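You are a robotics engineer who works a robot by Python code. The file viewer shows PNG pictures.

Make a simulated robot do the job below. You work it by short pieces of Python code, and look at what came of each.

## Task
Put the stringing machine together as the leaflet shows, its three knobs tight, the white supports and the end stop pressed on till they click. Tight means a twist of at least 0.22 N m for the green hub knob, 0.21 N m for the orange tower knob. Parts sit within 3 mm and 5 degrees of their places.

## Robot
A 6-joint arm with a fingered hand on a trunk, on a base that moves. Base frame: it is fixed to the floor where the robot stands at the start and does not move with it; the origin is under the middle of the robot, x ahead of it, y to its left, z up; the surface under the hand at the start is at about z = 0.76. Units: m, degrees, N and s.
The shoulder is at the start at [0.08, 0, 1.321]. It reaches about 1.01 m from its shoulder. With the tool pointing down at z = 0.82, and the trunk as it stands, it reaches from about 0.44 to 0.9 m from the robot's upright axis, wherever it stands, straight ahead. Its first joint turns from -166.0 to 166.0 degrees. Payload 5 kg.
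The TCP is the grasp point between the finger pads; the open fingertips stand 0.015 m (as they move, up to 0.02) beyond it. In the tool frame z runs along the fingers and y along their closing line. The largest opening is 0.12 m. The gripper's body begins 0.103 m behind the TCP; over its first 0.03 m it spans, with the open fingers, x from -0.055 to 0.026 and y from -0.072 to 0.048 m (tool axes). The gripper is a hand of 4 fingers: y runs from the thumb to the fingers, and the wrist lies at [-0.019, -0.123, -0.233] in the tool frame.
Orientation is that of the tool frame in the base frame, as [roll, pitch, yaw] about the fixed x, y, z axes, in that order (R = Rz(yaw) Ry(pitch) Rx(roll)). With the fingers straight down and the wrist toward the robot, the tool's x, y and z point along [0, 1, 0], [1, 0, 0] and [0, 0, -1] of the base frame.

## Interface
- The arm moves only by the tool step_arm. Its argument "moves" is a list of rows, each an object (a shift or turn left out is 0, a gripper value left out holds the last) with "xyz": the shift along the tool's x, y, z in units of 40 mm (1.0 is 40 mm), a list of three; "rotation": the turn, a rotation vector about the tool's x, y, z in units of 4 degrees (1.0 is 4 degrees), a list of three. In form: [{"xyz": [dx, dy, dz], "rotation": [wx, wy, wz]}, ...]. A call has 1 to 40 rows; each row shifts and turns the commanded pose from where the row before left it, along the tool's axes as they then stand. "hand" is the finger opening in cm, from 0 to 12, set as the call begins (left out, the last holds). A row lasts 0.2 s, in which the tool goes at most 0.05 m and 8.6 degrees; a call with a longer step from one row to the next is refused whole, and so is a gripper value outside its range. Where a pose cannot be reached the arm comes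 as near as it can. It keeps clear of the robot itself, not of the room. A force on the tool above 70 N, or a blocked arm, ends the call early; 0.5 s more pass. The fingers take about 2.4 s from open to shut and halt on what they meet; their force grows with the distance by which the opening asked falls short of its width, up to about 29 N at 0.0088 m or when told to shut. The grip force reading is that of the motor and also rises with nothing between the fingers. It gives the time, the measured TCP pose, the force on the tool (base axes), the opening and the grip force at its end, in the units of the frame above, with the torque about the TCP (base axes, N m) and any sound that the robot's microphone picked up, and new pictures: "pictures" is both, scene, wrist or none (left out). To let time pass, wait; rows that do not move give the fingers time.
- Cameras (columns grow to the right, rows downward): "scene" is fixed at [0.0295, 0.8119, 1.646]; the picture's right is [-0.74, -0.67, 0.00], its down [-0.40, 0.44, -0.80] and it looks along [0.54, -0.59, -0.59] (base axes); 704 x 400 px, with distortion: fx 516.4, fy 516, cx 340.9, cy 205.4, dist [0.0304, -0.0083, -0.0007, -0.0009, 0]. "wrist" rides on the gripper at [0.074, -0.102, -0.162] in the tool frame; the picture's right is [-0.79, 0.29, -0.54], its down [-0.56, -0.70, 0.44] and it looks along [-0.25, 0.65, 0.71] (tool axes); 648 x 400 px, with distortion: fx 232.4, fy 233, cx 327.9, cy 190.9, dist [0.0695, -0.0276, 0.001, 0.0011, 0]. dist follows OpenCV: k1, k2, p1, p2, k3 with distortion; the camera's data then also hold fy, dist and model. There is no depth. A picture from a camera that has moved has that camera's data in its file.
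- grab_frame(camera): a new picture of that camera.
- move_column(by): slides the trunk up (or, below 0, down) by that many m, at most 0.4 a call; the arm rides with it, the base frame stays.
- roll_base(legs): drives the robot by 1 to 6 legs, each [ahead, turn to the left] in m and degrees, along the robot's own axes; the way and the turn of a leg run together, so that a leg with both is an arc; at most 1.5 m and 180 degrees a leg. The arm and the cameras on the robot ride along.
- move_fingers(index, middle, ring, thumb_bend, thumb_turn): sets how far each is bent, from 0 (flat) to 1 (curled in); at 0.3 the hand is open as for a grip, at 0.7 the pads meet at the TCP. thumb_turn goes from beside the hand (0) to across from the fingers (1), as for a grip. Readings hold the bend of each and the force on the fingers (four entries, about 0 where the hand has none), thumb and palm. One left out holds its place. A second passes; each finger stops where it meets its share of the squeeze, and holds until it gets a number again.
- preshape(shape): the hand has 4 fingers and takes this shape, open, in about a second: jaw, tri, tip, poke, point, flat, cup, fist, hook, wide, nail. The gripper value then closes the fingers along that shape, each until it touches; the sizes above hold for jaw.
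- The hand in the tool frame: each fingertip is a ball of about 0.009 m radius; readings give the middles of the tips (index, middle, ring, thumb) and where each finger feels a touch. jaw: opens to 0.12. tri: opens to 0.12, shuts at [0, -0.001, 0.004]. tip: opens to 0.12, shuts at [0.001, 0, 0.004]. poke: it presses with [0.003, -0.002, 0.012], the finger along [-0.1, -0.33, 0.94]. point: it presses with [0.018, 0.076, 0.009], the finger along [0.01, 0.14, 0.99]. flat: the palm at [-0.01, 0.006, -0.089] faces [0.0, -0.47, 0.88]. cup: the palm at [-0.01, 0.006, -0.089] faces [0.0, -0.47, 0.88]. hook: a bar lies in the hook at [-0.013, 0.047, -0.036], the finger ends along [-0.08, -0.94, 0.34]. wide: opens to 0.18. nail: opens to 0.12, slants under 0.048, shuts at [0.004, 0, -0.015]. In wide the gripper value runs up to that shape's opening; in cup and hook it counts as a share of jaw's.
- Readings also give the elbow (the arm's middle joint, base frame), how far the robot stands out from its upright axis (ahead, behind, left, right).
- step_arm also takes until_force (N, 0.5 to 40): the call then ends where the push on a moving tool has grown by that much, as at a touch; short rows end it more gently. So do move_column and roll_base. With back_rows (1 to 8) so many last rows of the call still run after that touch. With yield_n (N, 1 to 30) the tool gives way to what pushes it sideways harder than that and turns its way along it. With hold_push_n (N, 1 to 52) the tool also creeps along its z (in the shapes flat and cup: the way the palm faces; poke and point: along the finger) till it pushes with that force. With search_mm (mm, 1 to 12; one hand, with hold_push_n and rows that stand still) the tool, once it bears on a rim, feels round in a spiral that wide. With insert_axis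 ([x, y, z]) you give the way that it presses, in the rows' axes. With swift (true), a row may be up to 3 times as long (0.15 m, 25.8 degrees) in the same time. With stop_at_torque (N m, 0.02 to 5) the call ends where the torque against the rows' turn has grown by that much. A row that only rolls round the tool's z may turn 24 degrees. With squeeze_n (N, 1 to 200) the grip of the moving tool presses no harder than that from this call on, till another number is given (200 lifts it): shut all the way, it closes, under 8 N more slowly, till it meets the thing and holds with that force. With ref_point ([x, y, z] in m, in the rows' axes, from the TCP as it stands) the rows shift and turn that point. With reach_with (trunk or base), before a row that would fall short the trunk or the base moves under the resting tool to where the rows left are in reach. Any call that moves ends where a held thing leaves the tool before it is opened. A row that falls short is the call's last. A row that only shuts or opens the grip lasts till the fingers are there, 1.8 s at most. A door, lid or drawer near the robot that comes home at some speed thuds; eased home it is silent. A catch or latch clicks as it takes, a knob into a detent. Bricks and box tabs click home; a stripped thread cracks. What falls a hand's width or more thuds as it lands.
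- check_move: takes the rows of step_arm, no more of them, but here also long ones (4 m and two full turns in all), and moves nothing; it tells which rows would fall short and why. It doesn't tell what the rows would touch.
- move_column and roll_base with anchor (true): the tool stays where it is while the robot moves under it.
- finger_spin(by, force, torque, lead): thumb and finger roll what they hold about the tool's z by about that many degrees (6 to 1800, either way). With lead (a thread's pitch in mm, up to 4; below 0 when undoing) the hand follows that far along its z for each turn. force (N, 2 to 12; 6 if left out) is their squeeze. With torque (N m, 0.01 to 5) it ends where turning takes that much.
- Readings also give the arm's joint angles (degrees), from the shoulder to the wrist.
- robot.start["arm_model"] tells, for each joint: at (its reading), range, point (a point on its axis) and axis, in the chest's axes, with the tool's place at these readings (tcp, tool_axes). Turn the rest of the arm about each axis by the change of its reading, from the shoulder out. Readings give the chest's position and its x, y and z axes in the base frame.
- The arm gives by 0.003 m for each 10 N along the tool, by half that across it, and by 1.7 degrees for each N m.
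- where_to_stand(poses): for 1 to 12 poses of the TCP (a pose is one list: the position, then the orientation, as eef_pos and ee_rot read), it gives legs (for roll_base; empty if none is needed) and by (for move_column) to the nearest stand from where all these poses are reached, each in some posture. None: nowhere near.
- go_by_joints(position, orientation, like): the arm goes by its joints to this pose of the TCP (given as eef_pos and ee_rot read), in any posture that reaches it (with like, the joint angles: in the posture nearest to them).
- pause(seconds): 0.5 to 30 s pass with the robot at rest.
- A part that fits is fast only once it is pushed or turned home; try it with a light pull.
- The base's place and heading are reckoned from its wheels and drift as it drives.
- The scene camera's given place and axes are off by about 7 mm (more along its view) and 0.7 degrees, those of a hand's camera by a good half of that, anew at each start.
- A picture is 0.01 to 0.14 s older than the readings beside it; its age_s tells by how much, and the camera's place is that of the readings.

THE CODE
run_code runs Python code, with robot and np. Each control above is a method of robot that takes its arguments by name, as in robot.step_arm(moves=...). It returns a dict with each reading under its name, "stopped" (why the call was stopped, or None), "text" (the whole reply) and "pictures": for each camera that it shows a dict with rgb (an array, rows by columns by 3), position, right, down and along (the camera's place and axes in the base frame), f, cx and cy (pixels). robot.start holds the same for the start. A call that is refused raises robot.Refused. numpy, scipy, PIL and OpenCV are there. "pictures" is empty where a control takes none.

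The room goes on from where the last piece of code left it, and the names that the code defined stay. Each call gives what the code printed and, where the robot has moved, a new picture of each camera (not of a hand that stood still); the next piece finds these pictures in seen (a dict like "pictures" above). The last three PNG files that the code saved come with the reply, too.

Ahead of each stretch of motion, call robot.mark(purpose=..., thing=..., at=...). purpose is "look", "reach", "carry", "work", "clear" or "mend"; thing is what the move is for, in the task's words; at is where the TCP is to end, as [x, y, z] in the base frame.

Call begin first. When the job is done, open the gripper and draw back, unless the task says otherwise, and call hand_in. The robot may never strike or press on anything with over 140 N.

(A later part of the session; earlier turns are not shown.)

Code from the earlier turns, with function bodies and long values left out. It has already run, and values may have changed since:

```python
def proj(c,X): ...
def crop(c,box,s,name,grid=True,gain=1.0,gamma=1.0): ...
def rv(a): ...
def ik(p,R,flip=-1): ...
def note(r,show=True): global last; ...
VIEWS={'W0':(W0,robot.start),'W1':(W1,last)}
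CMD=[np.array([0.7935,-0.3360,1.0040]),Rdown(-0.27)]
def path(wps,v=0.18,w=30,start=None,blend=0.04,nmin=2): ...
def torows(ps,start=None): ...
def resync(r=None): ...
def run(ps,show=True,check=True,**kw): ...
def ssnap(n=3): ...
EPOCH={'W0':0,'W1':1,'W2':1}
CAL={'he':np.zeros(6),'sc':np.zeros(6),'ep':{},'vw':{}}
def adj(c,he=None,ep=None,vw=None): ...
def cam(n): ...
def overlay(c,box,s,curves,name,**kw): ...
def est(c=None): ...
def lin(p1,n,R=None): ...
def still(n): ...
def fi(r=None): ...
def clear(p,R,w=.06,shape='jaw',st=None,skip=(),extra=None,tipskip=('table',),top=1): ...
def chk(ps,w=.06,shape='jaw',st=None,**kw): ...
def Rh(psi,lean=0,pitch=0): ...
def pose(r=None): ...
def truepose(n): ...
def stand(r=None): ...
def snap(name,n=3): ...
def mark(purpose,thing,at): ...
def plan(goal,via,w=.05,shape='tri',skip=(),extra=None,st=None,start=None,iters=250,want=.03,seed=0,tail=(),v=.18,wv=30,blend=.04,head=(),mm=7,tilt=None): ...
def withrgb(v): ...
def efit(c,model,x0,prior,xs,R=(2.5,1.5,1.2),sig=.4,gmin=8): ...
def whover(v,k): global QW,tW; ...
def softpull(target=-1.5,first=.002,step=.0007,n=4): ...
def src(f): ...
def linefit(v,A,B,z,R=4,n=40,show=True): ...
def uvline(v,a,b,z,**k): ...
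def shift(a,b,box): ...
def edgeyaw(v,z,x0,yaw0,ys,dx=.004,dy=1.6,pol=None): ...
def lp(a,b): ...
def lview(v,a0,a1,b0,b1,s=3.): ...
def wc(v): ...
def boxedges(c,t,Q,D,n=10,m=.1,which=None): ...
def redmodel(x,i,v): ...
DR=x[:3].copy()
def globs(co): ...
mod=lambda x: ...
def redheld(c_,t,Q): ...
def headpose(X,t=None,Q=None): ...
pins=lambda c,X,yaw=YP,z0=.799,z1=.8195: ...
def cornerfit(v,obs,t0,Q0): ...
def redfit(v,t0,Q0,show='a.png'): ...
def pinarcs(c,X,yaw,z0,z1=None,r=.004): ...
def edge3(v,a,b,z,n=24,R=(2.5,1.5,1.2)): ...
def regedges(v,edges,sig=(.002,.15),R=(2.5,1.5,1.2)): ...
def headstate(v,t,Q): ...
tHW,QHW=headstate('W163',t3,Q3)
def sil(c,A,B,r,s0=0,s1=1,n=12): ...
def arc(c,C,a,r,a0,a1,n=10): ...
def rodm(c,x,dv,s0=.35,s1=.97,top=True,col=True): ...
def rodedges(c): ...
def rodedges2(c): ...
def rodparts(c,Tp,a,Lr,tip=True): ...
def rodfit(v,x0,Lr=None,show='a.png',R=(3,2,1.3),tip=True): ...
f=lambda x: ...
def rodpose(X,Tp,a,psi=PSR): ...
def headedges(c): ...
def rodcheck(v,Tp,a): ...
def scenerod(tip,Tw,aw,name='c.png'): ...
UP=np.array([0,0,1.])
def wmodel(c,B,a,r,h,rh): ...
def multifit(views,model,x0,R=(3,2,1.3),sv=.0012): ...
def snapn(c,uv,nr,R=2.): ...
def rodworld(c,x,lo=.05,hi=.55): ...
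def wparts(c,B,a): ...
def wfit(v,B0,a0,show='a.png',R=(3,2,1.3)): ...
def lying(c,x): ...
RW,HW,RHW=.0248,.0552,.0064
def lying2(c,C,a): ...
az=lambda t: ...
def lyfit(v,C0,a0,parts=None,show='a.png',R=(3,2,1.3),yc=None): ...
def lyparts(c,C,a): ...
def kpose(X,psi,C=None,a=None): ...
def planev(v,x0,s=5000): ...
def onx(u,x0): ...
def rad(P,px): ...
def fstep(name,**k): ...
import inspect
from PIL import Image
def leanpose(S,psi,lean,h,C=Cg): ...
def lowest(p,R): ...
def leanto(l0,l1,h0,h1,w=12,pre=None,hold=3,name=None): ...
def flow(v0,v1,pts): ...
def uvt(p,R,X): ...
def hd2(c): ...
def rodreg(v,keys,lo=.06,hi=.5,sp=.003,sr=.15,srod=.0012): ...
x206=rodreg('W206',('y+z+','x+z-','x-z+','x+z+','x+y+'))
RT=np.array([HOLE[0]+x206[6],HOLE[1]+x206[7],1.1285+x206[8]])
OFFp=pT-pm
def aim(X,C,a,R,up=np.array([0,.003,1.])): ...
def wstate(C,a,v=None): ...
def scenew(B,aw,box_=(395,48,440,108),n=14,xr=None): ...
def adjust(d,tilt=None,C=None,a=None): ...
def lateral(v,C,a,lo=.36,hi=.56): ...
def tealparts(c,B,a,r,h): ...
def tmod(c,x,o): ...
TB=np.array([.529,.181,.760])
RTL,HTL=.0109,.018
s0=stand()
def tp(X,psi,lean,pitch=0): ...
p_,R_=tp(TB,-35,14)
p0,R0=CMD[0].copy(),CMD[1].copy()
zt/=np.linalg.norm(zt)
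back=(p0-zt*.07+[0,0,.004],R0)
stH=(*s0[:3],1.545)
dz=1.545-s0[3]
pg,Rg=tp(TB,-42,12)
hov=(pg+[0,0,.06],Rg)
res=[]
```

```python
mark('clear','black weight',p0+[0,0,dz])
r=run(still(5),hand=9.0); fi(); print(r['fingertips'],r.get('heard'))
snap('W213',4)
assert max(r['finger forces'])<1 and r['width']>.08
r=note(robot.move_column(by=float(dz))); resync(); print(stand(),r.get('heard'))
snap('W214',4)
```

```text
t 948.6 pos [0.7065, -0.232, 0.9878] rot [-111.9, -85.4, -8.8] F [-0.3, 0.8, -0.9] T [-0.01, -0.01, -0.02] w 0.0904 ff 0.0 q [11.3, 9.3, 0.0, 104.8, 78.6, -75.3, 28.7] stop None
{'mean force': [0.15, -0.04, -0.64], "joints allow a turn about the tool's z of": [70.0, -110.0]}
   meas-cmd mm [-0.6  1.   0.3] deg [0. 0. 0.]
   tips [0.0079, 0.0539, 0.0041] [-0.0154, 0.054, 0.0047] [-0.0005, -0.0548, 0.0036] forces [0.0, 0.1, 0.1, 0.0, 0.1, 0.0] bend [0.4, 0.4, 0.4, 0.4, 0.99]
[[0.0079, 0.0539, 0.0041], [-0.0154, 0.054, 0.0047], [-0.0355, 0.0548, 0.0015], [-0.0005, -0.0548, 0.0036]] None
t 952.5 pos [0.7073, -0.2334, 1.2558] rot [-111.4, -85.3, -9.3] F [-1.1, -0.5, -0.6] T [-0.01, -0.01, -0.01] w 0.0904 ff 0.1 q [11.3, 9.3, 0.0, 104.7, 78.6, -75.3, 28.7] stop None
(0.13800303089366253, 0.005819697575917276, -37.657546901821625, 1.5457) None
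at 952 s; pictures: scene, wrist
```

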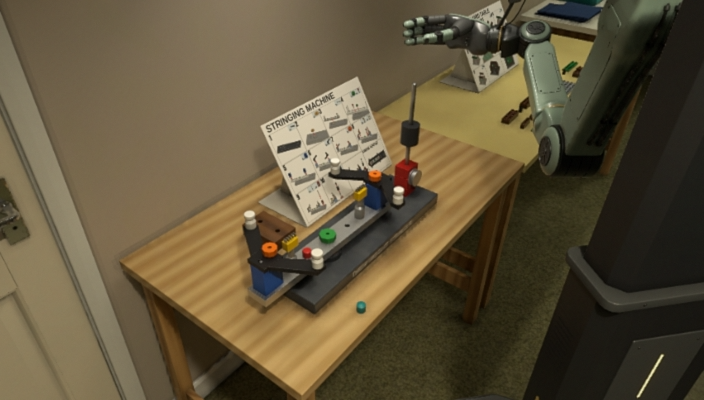

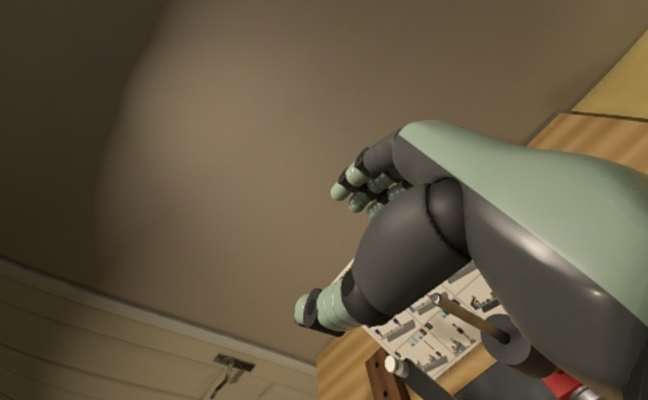

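```python
mark('reach','teal end stop',pg)
r=note(robot.preshape(shape='tip'))
ps=path([(np.array([.678,.015,1.115]),Rh(-46,38)),(np.array([.615,.10,.99]),Rh(-46,17)),hov],v=.18,w=30,blend=.05); chk(ps,.06,'tip',tipskip=()); chk(ps[:7],.12,'tip',tipskip=())
c_=robot.check_move(moves=torows(ps)); print(c_['text'])
```

```text
t 953.4 pos [0.7069, -0.2332, 1.2562] rot [-111.4, -85.3, -9.3] F [-1.0, -0.1, 0.5] T [-0.01, 0.01, 0.03] w 0.118 ff 0.1 q [11.3, 9.3, 0.0, 104.8, 78.6, -75.3, 28.8] stop None
rows 22 min joint margin 8 at 11 [(0.044, 'plate', 'tip', 21), (0.048, 'teal', 'tip', 21), (0.049, 'rod', 'curl', 3), (0.061, 'table', 'tip', 21)]
rows 7 min joint margin 17 at 6 [(0.049, 'rod', 'curl', 3), (0.149, 'weight', 'curl', 5), (0.199, 'sRF', 'tip', 6), (0.205, 'collar', 'curl', 5)]
every row is in reach
fingertips at the last pose, as now bent (base frame): [[0.579, 0.132, 0.834], [0.511, 0.163, 0.887], [0.493, 0.149, 0.889], [0.477, 0.224, 0.836]]
at 953 s; pictures: scene, wrist
```

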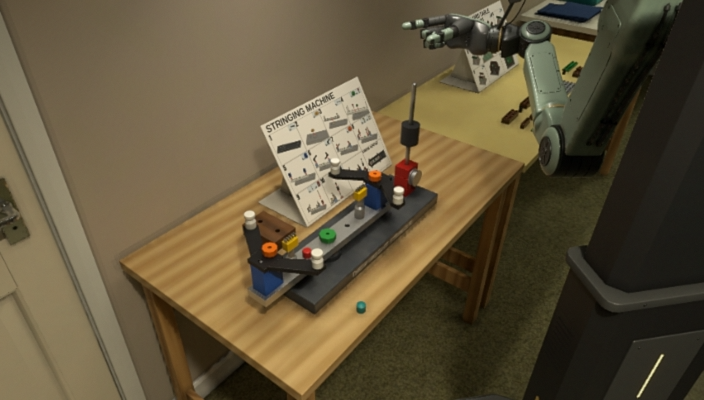

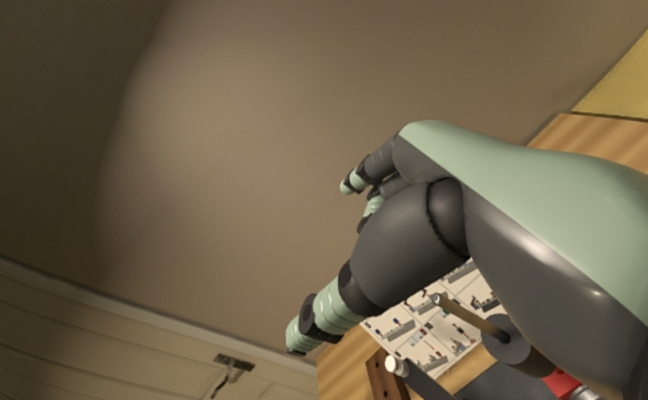

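```python
for dzh in (.035,.05,.06): print(dzh,uvt(pg+[0,0,dzh],Rg,np.array([TB,TB+[0,0,.018]])).round(0).tolist())
hov=(pg+[0,0,.045],Rg)
ps=path([(np.array([.678,.015,1.115]),Rh(-46,38)),(np.array([.612,.10,.99]),Rh(-46,17)),(pg+[.006,-.004,.085],Rg),hov],v=.18,w=30,blend=.04); chk(ps,.06,'tip',tipskip=())
r=run(ps,hand=4.5); fi()
snap('W215',4); c=wc('W215'); u=proj(c,(TB+[0,0,.009])[None])[0].astype(int); overlay(c,(u[0]-45,u[1]-45,u[0]+45,u[1]+45),10,tealparts(c,TB,UP,RTL,HTL),'a.png',gamma=.7);
```

```text
0.035 [[313.0, 259.0], [319.0, 252.0]]
0.05 [[309.0, 263.0], [314.0, 258.0]]
0.06 [[306.0, 266.0], [311.0, 261.0]]
rows 22 min joint margin 8 at 11 [(0.035, 'teal', 'tip', 21), (0.036, 'plate', 'tip', 21), (0.046, 'table', 'tip', 21), (0.049, 'rod', 'curl', 3)]
t 958.3 pos [0.5304, 0.1769, 0.824] rot [-179.6, -11.9, 47.2] F [0.0, -0.3, -0.2] T [0.02, 0.0, 0.01] w 0.0448 ff 0.0 q [-91.0, -7.1, 0.0, 88.7, -38.7, -77.2, 106.9] stop None
{"joints allow a turn about the tool's z of": [90.0, -60.0]}
   meas-cmd mm [-0.3  1.6  3.7] deg [ 0.19  0.36 -0.22]
   tips [0.0004, 0.0311, 0.0048] [-0.0115, -0.0047, -0.0546] [-0.0006, -0.0332, 0.0032] forces [0.1, 0.0, 0.0, 0.0, 0.0, 0.1] bend [0.54, 0.93, 0.95, 0.54, 1.0]
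at 958 s; pictures: scene, wrist, a.png
```

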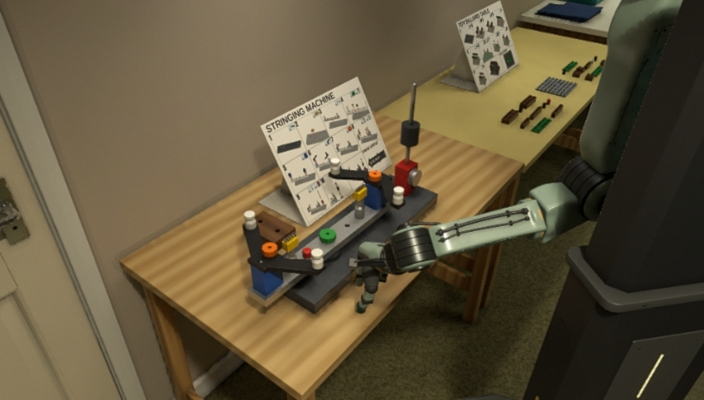

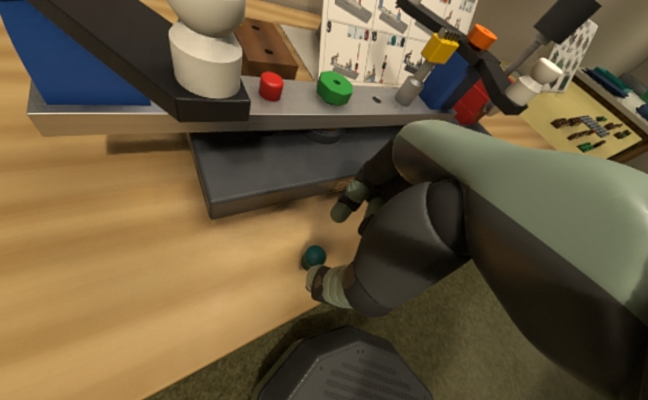

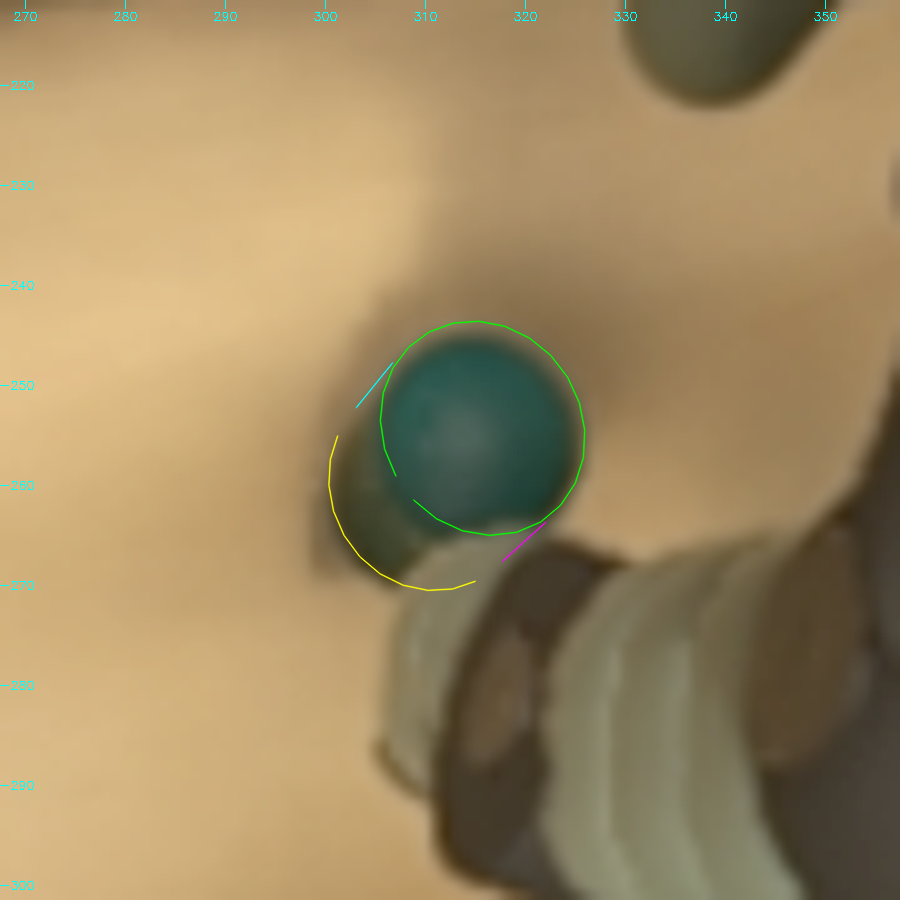

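```python
def tv(c,B,a,r=RTL,h=HTL):
    P=tealparts(c,B,a,r,h); out=[]
    for e in P:
        u=proj(c,e); ok=~((u[:,1]>263.5+np.maximum(0,313-u[:,0])*.9))
        if ok.sum()>=3: out.append(e[ok])
    return out
def tealfit(v,B0,keep=True):
    c=wc(v); P0=tealparts(c,B0,UP,RTL,HTL); msk=[~((proj(c,e)[:,1]>262.5+np.maximum(0,313-proj(c,e)[:,0])*.9)) for e in P0]
    mod=lambda x:[e[m] for e,m in zip(tealparts(c,B0+x,UP,RTL,HTL),msk) if m.sum()>=3]
    x,sd,E,m=efit(c,mod,np.zeros(3),lambda x:x/np.array([.004,.004,.0008]),[.001]*3,R=(3,2,1.3),gmin=6)
    u=proj(c,(B0+[0,0,.009])[None])[0].astype(int); overlay(c,(u[0]-30,u[1]-30,u[0]+30,u[1]+30),14,mod(x),'a.png',gamma=.7); print(v,(B0+x).round(4),(sd*1e3).round(1),'med %.2f'%m); return B0+x
TB1=tealfit('W215',TB); pt,Rt=truepose('W215'); print(pt,pose()[0],CMD[0])
```

```text
W215 [0.5279 0.1815 0.7597] [0.2 0.4 0.8] med 0.18
[0.5264 0.1816 0.822 ] [0.5278 0.1816 0.824 ] [0.5281 0.18   0.8203]
at 958 s; pictures: a.png
```

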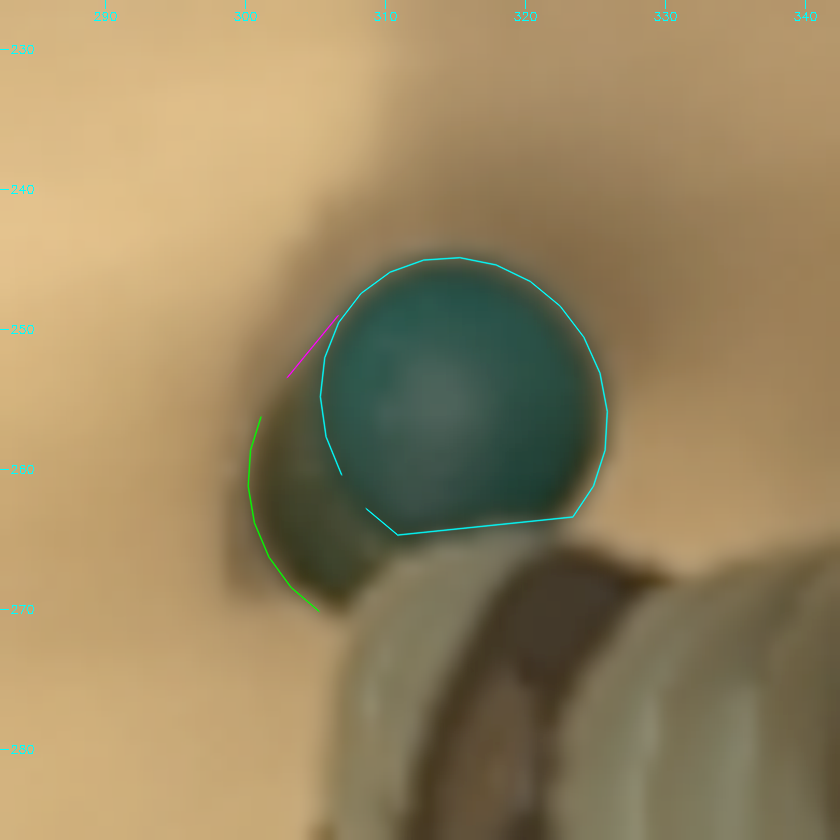

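```python
TB2=np.array([.5285,.1815,.760]); pg,Rg=tp(TB2,-42,12); pg=pg+[.0003,-.0012,-.0005]
ps=path([(pg+[0,0,.008],Rg)],v=.06); r=run(ps,hand=3.6,show=False)
r=run(lin(pg,3),until_force=4); fi()
snap('W216',4)
def tealtool(v,B0,a0,free=True,show='a.png'):
    "cap in the tool frame"
    c=withrgb(v); e1=np.cross([0,1,0],a0); e1/=np.linalg.norm(e1); e2=np.cross(a0,e1)
    un=lambda x:(B0+x[:3],(a0+e1*x[3]+e2*x[4])/np.linalg.norm(a0+e1*x[3]+e2*x[4]))
    x,sd,E,m=efit(c,lambda x:tealparts(c,*un(x),RTL,HTL),np.zeros(5),lambda x:np.r_[x[:3]/.003,x[3:]/(.06 if free else .003)],[.001]*3+[.01]*2,R=(3,2,1.3),gmin=6)
    B,a=un(x); u=proj(c,(B+a*.009)[None])[0].astype(int); overlay(c,(u[0]-35,u[1]-35,u[0]+35,u[1]+35),13,tealparts(c,B,a,RTL,HTL),show,gamma=.6)
    print(v,'bottom',B.round(4),'axis',a.round(3),'mid',(B+a*.0115).round(4),'sd',(sd[:3]*1e3).round(1),np.degrees(sd[3:]).round(1),'med %.2f'%m); return B,a
pt,Rt=est(VIEWS['W216'][0]); print(pt,Rt.T@(TB2-pt)); Bt,at=tealtool('W216',Rt.T@(TB2-pt),Rt.T@UP,free=False)
```

```text
{"joints allow a turn about the tool's z of": [90.0, -50.0]}
t 960.8 pos [0.5298, 0.1761, 0.7774] rot [-179.6, -11.9, 47.2] F [0.9, -0.1, -0.3] T [-0.02, -0.01, 0.0] w 0.0358 ff 0.0 q [-90.9, -5.1, 0.0, 78.5, -40.2, -70.8, 112.2] stop None
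{"joints allow a turn about the tool's z of": [90.0, -50.0]}
   meas-cmd mm [-0.7  1.5  2.6] deg [ 0.19  0.36 -0.22]
   tips [0.0007, 0.0272, 0.0047] [-0.0119, -0.0045, -0.0546] [0.0005, -0.0281, 0.0036] forces [0.0, 0.0, 0.0, 0.0, 0.0, 0.0] bend [0.57, 0.93, 0.95, 0.58, 1.0]
[0.5263 0.1799 0.7776] [-0.001   0.0006  0.0178]
W216 bottom [-0.001   0.0006  0.0155] axis [ 0.207 -0.007 -0.978] mid [0.0014 0.0005 0.0043] sd [0.4 0.5 0.9] [0.2 0.2] med 0.18
at 961 s; pictures: scene, wrist, a.png
```

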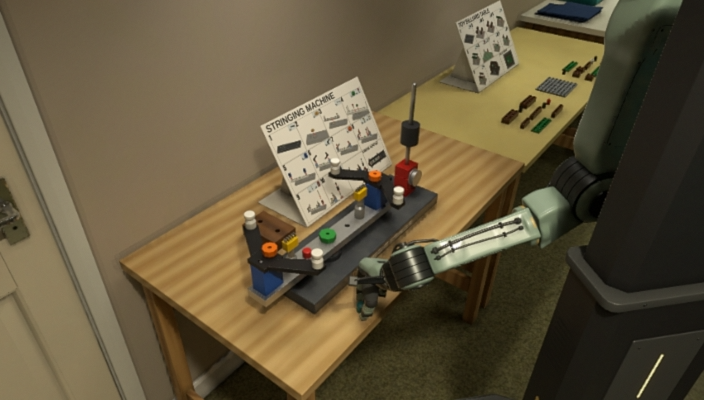

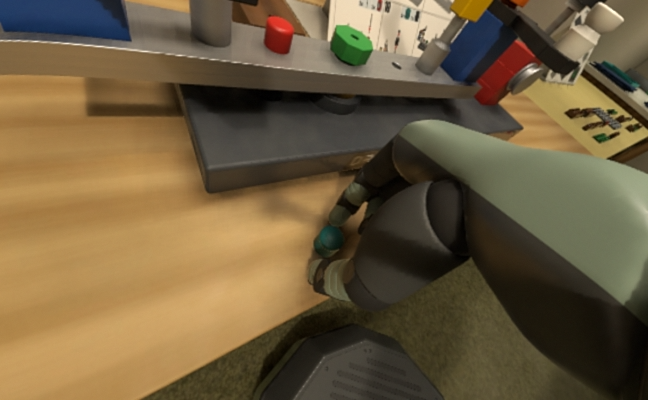

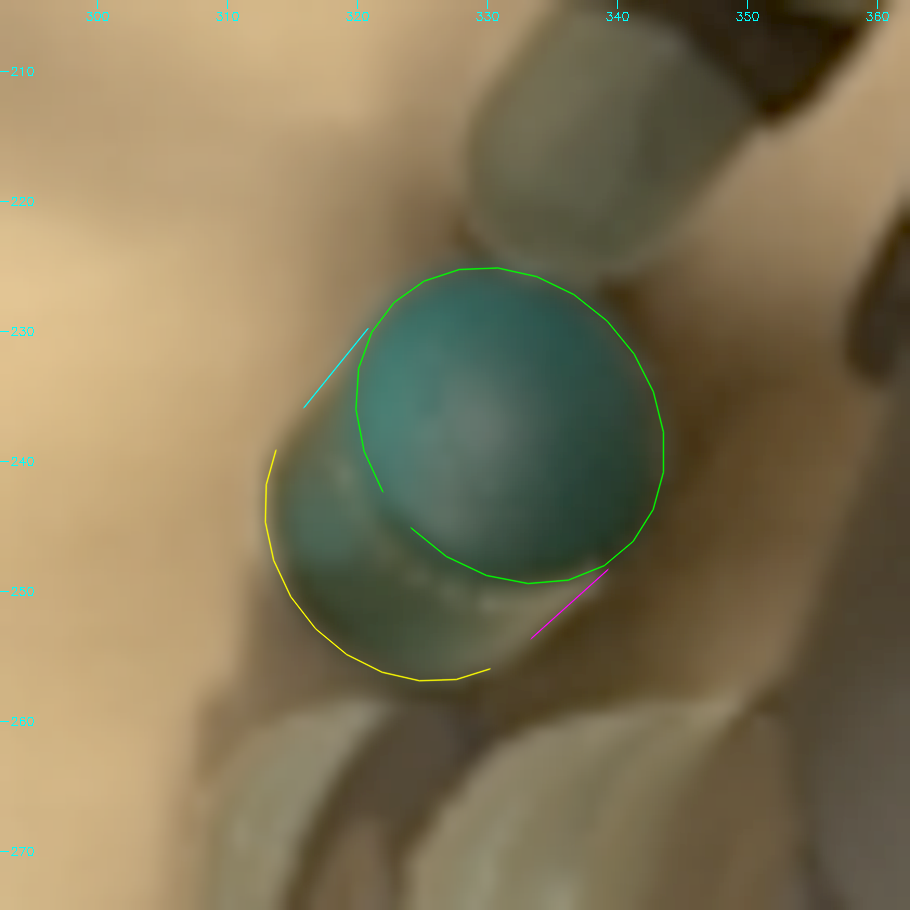

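```python
r=run(lin(CMD[0]+CMD[1]@np.array([.0004,.0005,0])+[0,0,-.0018],2),until_force=3)
r=run(still(7),hand=0,squeeze_n=21); fi(); print(r.get('touch'))
snap('W217',4); Bt1,at1=tealtool('W217',Bt,at)
```

```text
t 961.6 pos [0.5298, 0.1752, 0.7759] rot [-179.6, -11.9, 47.2] F [0.3, 0.1, 0.1] T [0.02, 0.0, -0.01] w 0.0358 ff 0.0 q [-90.8, -4.9, 0.0, 77.9, -40.2, -70.5, 112.3] stop None
{'touch': [None, None, None, [-0.0069, -0.0306, 0.0156]], "joints allow a turn about the tool's z of": [90.0, -50.0]}
   meas-cmd mm [-1.3  0.6  2.8] deg [ 0.19  0.36 -0.22]
t 963.5 pos [0.5299, 0.1754, 0.7757] rot [-179.6, -11.9, 47.2] F [0.5, -0.2, 0.0] T [0.01, -0.05, 0.01] w 0.0166 ff 9.2 q [-90.8, -4.8, 0.0, 77.9, -40.2, -70.5, 112.3] stop None
{'mean force': [-0.11, -0.08, 0.67], 'touch': [[-0.0005, 0.0107, 0.004], None, None, [-0.0019, -0.0105, 0.0028]], "joints allow a turn about the tool's z of": [90.0, -50.0]}
   meas-cmd mm [-1.3  0.8  2.6] deg [ 0.19  0.36 -0.22]
   tips [0.0016, 0.0164, 0.0044] [-0.0131, -0.0035, -0.067] [0.0001, -0.018, 0.0026] forces [7.7, 0.1, 0.0, 0.1, 7.8, 0.0] bend [0.64, 0.99, 1.0, 0.64, 1.0]
[[-0.0005, 0.0107, 0.004], None, None, [-0.0019, -0.0105, 0.0028]]
W217 bottom [-0.0018  0.0019  0.0128] axis [ 0.287 -0.194 -0.938] mid [ 0.0015 -0.0003  0.002 ] sd [0.7 0.7 1.3] [1.1 1.2] med 0.71
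at 964 s; pictures: scene, wrist, a.png
```

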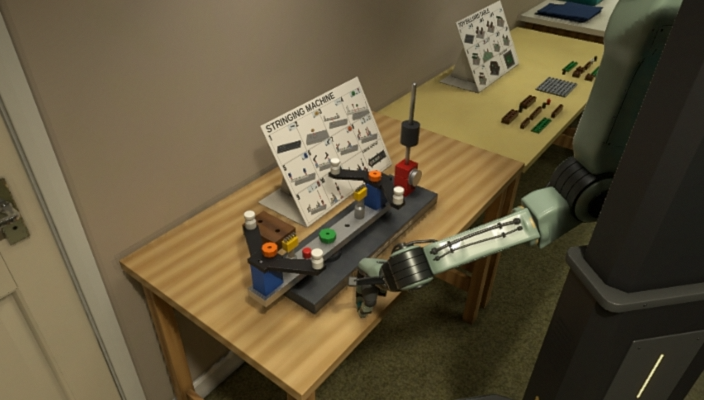

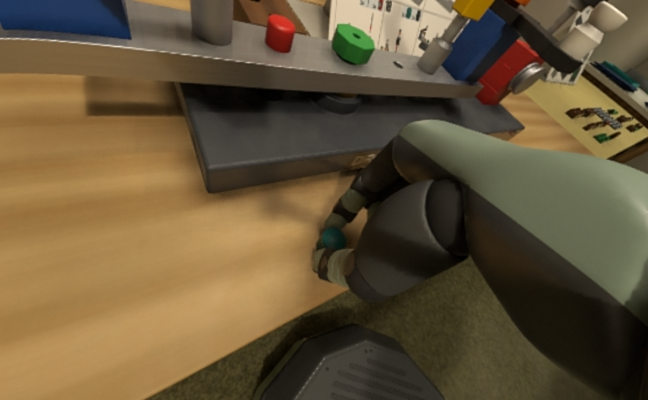

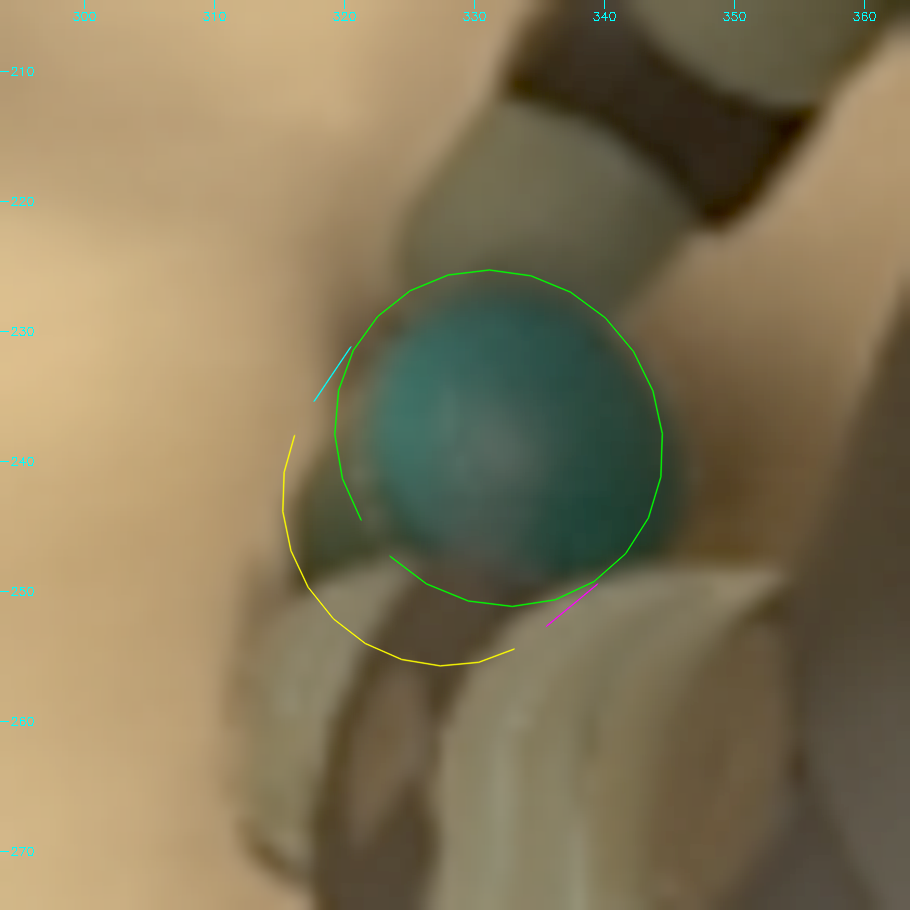

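```python
r=run(still(3)); fi()
snap('W218',8)
def tealheld(v,B0,a0,sa=.003,show='a.png',vmax=246.,yc=None,R=(3,2,1.3)):
    c=withrgb(v); e1=np.cross([0,1,0],a0); e1/=np.linalg.norm(e1); e2=np.cross(a0,e1); M0=B0+a0*.0115
    def un(x):
        a=a0+e1*x[3]+e2*x[4]; a/=np.linalg.norm(a); return M0+x[:3]-a*.0115,a
    parts=lambda B,a:sil(c,B,B+a*HTL,RTL,.08,.8,7)+[arc(c,B+a*HTL,a,RTL-.0002,60,300,30),arc(c,B,a,RTL,-85,85,40)]
    msk=[proj(c,e)[:,1]<(vmax if i!=3 else vmax+2) for i,e in enumerate(parts(B0,a0))]
    mod=lambda x:[e[m] for e,m in zip(parts(*un(x)),msk) if m.sum()>=3]
    pr=lambda x:np.r_[x[:3]/np.array([.003,.003,.0012]),x[3:]/sa,0 if yc is None else (M0[1]+x[1]-yc)/.0005]
    x,sd,E,m=efit(c,mod,np.zeros(5),pr,[.001]*3+[.01]*2,R=R,gmin=4)
    B,a=un(x); u=proj(c,(B+a*.009)[None])[0].astype(int)
    if show: overlay(c,(u[0]-30,u[1]-30,u[0]+30,u[1]+30),15,mod(x),show,gamma=.55)
    print(v,'bottom',B.round(4),'axis',a.round(3),'mid',(B+a*.0115).round(4),'sd',(sd[:3]*1e3).round(1),np.degrees(sd[3:]).round(1),'med %.2f'%m); return B,a
pt,Rt=est(VIEWS['W218'][0]); at=Rt.T@UP
Bt1,at1=tealheld('W218',np.array([-.0028,0,.0150]),at,yc=0.)
```

```text
t 964.3 pos [0.5299, 0.1755, 0.7757] rot [-179.6, -11.9, 47.2] F [0.3, 0.0, -0.1] T [0.0, 0.01, 0.01] w 0.017 ff 9.5 q [-90.8, -4.8, 0.0, 77.9, -40.2, -70.5, 112.3] stop None
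{'mean force': [0.44, 0.08, -0.04], 'touch': [[0.0006, 0.0106, 0.0043], None, None, [-0.0011, -0.0108, 0.003]], "joints allow a turn about the tool's z of": [90.0, -50.0]}
   meas-cmd mm [-1.3  0.9  2.6] deg [ 0.19  0.36 -0.22]
   tips [0.0017, 0.0173, 0.0049] [-0.0112, -0.003, -0.0688] [0.0001, -0.018, 0.0026] forces [7.8, 0.0, 0.0, 0.0, 7.9, 0.1] bend [0.64, 1.0, 1.0, 0.64, 1.0]
W218 bottom [-0.0034  0.0003  0.0151] axis [ 0.208 -0.007 -0.978] mid [-0.0011  0.0002  0.0038] sd [0.3 0.4 0.6] [0.2 0.2] med 0.24
at 964 s; pictures: scene, wrist, a.png
```

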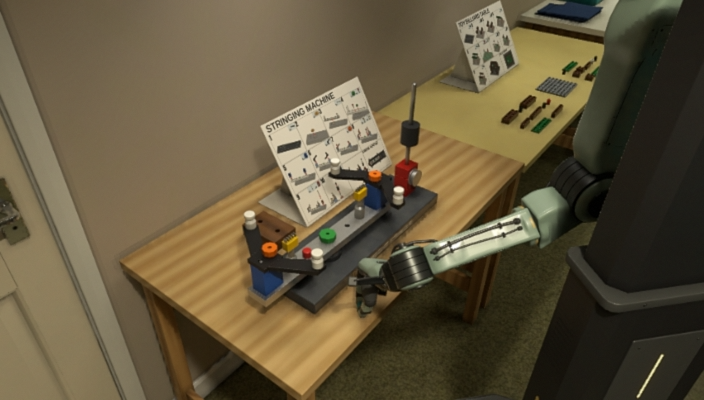

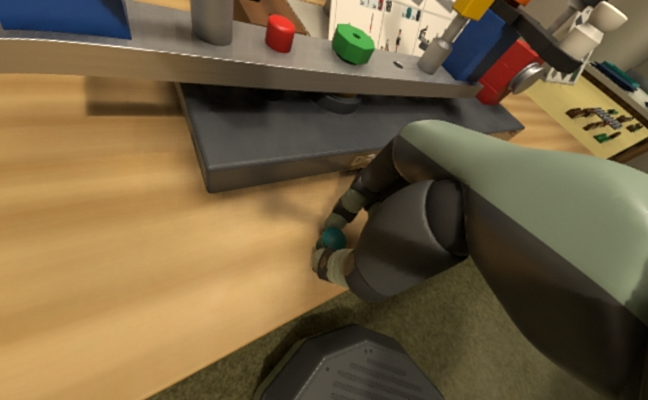

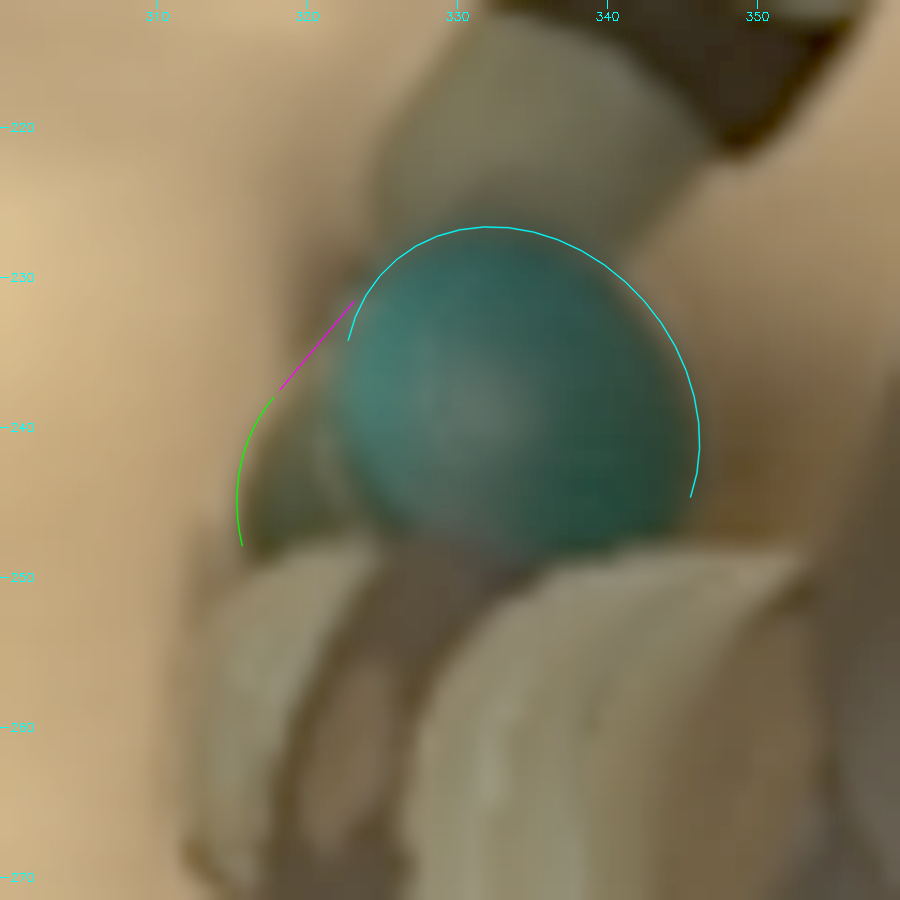

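```python
def rodtop(v,x0=None,off=None,lo=.03,hi=.42,box_=None,n=10):
    "lateral fit of the rod's free top piece with the view shifted by off"
    base=adj(VIEWS[v][0],CAL['he']); c=dict(adj(base,None,CAL['ep'].get(EPOCH[v]),off),rgb=withrgb(v)['rgb']); x0=x206[6:] if x0 is None else x0
    mod=lambda x:rodworld(c,x0+x,lo,hi)[:3]
    x,sd,E,m=efit(c,mod,np.zeros(3),lambda x:x/np.array([.003,.003,.001]),[.001]*3,R=(3,2,1.3),gmin=6)
    print(v,'top offset',((x0+x)*1e3).round(1),'sd',(sd*1e3).round(1),'med %.2f'%m); U=proj(c,np.vstack(mod(x))); lo_,hi_=U.min(0).astype(int)-12,U.max(0).astype(int)+12
    return overlay(c,(lo_[0],lo_[1],hi_[0],hi_[1]),n,mod(x),None,gamma=.6)
for v in ('W212','W213','W214'): im=rodtop(v,off=x206[:6],n=6 if v!='W214' else 10)
Image.fromarray(im).save('a.png')
S_=ssnap(12); cS=dict(cam(S_),rgb=S_['rgb']); Bw=np.array([.7075,-.2268,.958])
a=overlay(cS,(385,75,440,200),8,rodworld(cS,x206[6:],.02,.45)[:3]+sil(cS,Bw,Bw+UP*HW,RW,0,1,5)+list(boxedges(cS,tHW,QHW,DR,m=0).values()),None,gamma=.7); Image.fromarray(np.hstack([a,crop(cS,(385,75,440,200),8,None,gamma=.7)])).save('c.png')
def cappose(X,psi,B,a,lean=12):
    R0=Rh(psi,lean); w=R0@a; R=rv(np.cross(w,UP))@R0; return np.array(X,float)-R@B,R
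for d in ([0,0,.03],[-.012,-.012,.025],[-.02,-.02,.03]):
    p_,R_=cappose(RT+d,-35,Bt1,at1); print(d,uvt(p_,R_,np.array([RT,RT-[0,0,.05],RT-[0,0,.114]])).round(0).tolist(),clear(p_,R_,.02,'tip'))
```

```text
W212 top offset [3.4 3.1 1. ] sd [1.8 1.  0.6] med 0.19
W213 top offset [3.2 2.5 2.8] sd [1.8 1.  0.7] med 0.18
W214 top offset [0.7 1.1 0. ] sd [0.8 0.5 0.9] med 0.24
[0, 0, 0.03] [[316.0, 257.0], [302.0, 271.0], [289.0, 285.0]] ((0.031, 'rod', 'tip'), 13.984955336506118)
[-0.012, -0.012, 0.025] [[304.0, 246.0], [291.0, 262.0], [280.0, 277.0]] ((0.027, 'rod', 'tip'), 14.346516408129403)
[-0.02, -0.02, 0.03] [[293.0, 241.0], [282.0, 257.0], [272.0, 273.0]] ((0.035, 'rod', 'tip'), 13.19973864817318)
at 964 s; pictures: a.png, c.png
```

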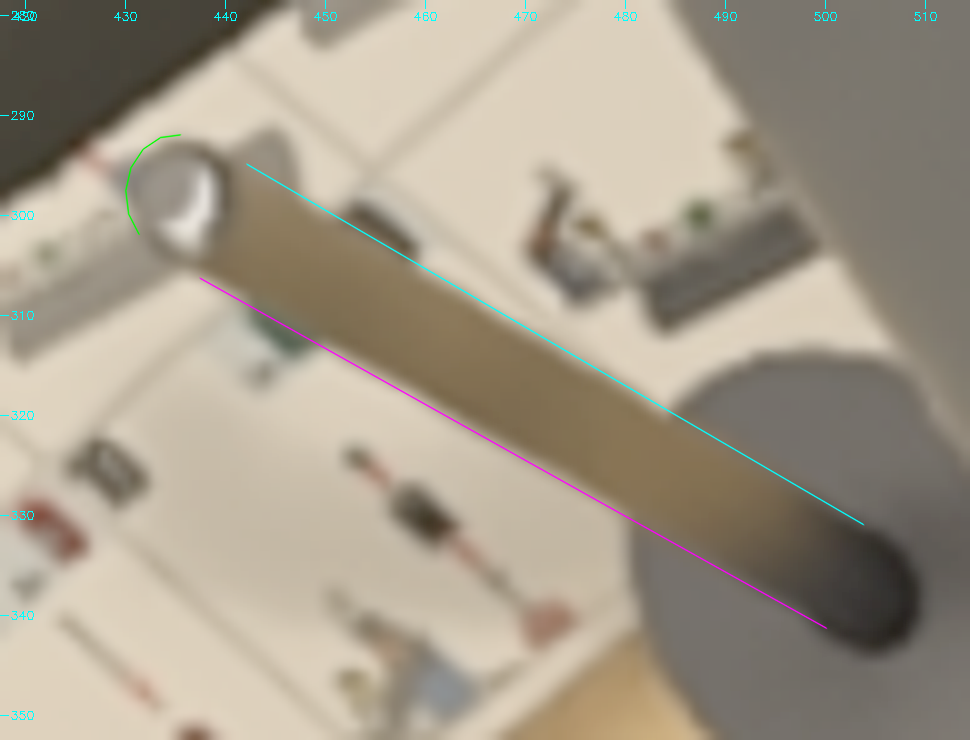

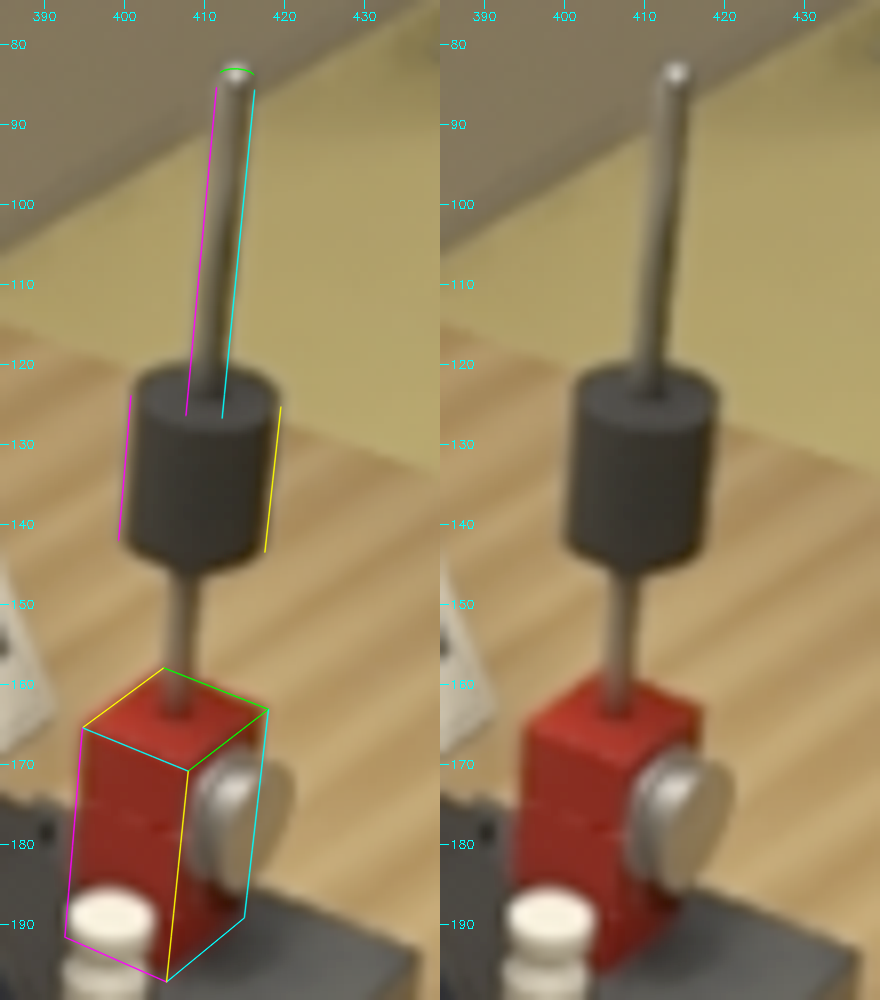

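```python
for d in ([-.025,0,.015],[-.025,-.008,.012],[-.02,-.012,.012],[-.03,.01,.015]):
    p_,R_=cappose(RT+d,-35,Bt1,at1); print(d,uvt(p_,R_,np.array([RT,RT-[0,0,.05],RT-[0,0,.114]])).round(0).tolist(),clear(p_,R_,.02,'tip'))
resync(); p0,R0=CMD[0].copy(),CMD[1].copy()
hovT=cappose(RT-OFFp+[-.025,-.005,.013],-35,Bt1,at1); exT=np.array([[*(Bt1+at1*.009),.014]])
res=[]
for seed in (0,1):
    ps=plan(hovT,[((.56,.12,.99),Rh(-42,14)),((.64,-.08,1.14),Rh(-42,16))],w=.02,shape='tip',head=[(p0+[0,0,.05],R0)],extra=exT,skip=('teal','table'),iters=300,want=.022,seed=seed,mm=10,v=.16,wv=25,blend=.03); res.append(ps)
```

```text
[-0.025, 0, 0.015] [[315.0, 228.0], [301.0, 246.0], [288.0, 263.0]] ((0.016, 'rod', 'tip'), 15.063518388477078)
[-0.025, -0.008, 0.012] [[308.0, 227.0], [295.0, 246.0], [283.0, 263.0]] ((0.015, 'rod', 'tip'), 15.726550635492472)
[-0.02, -0.012, 0.012] [[305.0, 232.0], [293.0, 251.0], [281.0, 268.0]] ((0.016, 'rod', 'tip'), 16.07423053583115)
[-0.03, 0.01, 0.015] [[323.0, 222.0], [308.0, 240.0], [295.0, 258.0]] ((0.016, 'rod', 'tip'), 14.623493729432269)
rows 23 min joint margin 10 at 9 [(0.015, 'rod', 'tip', 21), (0.042, 'plate', 'fing', 0), (0.066, 'sRF', 'tip', 9), (0.07, 'eLF', 'palm', 0)]
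via [([0.571, 0.11, 0.941], -49, 12), ([0.635, -0.052, 1.153], -52, 16)] len 0.65
rows 23 min joint margin 10 at 6 [(0.015, 'rod', 'held', 22), (0.035, 'sRF', 'curl', 8), (0.042, 'plate', 'fing', 0), (0.046, 'cmR', 'tip', 9)]
via [([0.625, 0.08, 0.945], -43, 12), ([0.668, -0.207, 1.174], -39, 15)] len 0.62
at 964 s; pictures: none, as the robot has not moved
```

```python
hovT=cappose(RT-OFFp+[-.024,-.008,.014],-35,Bt1,at1)
ps=path([(p0+[0,0,.05],R0),(np.array([.571,.11,.941]),Rh(-47,12)),(np.array([.635,-.06,1.15]),Rh(-48,15)),hovT],v=.14,w=25,blend=.03); chk(ps,.02,'tip',skip=('teal',),extra=exT)
mark('carry','teal end stop',cappose(RT-OFFp+[0,0,-.013],-35,Bt1,at1)[0])
r=run(ps+[ps[-1]]); fi()
snap('W219',8); Bt2,at2=tealheld('W219',Bt1,at1,sa=.08,yc=0.,show='b.png')
c=dict(adj(adj(VIEWS['W219'][0],CAL['he']),None,CAL['ep'].get(EPOCH['W219']),x206[:6]),rgb=withrgb('W219')['rgb'])
Bw=np.array([.7075,-.2268,.958]); overlay(c,(240,195,360,315),8,rodworld(c,x206[6:],.03,.42)[:3]+[arc(c,Bw+UP*HW,UP,RW,0,360,30)],'a.png',gamma=.6);
```

```text
rows 26 min joint margin 8 at 10 [(0.015, 'rod', 'tip', 23), (0.042, 'plate', 'fing', 0), (0.053, 'table', 'curl', 0), (0.062, 'sRF', 'curl', 8)]
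t 970.2 pos [0.6814, -0.2424, 1.1591] rot [-179.9, -12.2, 54.6] F [0.4, 0.0, -0.2] T [-0.01, -0.02, 0.03] w 0.0163 ff 9.6 q [-9.9, 12.9, 0.0, 124.9, 5.4, -99.6, 14.0] stop None
{'touch': [[0.0002, 0.0106, 0.0031], None, None, [-0.0014, -0.011, 0.0022]], "joints allow a turn about the tool's z of": [40.0, -90.0]}
   meas-cmd mm [-0.6  0.2  0.5] deg [-0.01 -0.37  0.12]
   tips [0.0023, 0.0162, 0.0052] [-0.0114, -0.0032, -0.07] [0.0001, -0.018, 0.0026] forces [7.3, 0.0, 0.0, 0.1, 7.2, 0.0] bend [0.65, 1.0, 1.0, 0.64, 1.0]
W219 bottom [-0.0048 -0.0006  0.0141] axis [ 0.251  0.028 -0.968] mid [-0.0019 -0.0002  0.003 ] sd [0.3 0.5 0.7] [0.7 2.2] med 0.07
at 970 s; pictures: scene, wrist, b.png, a.png
```

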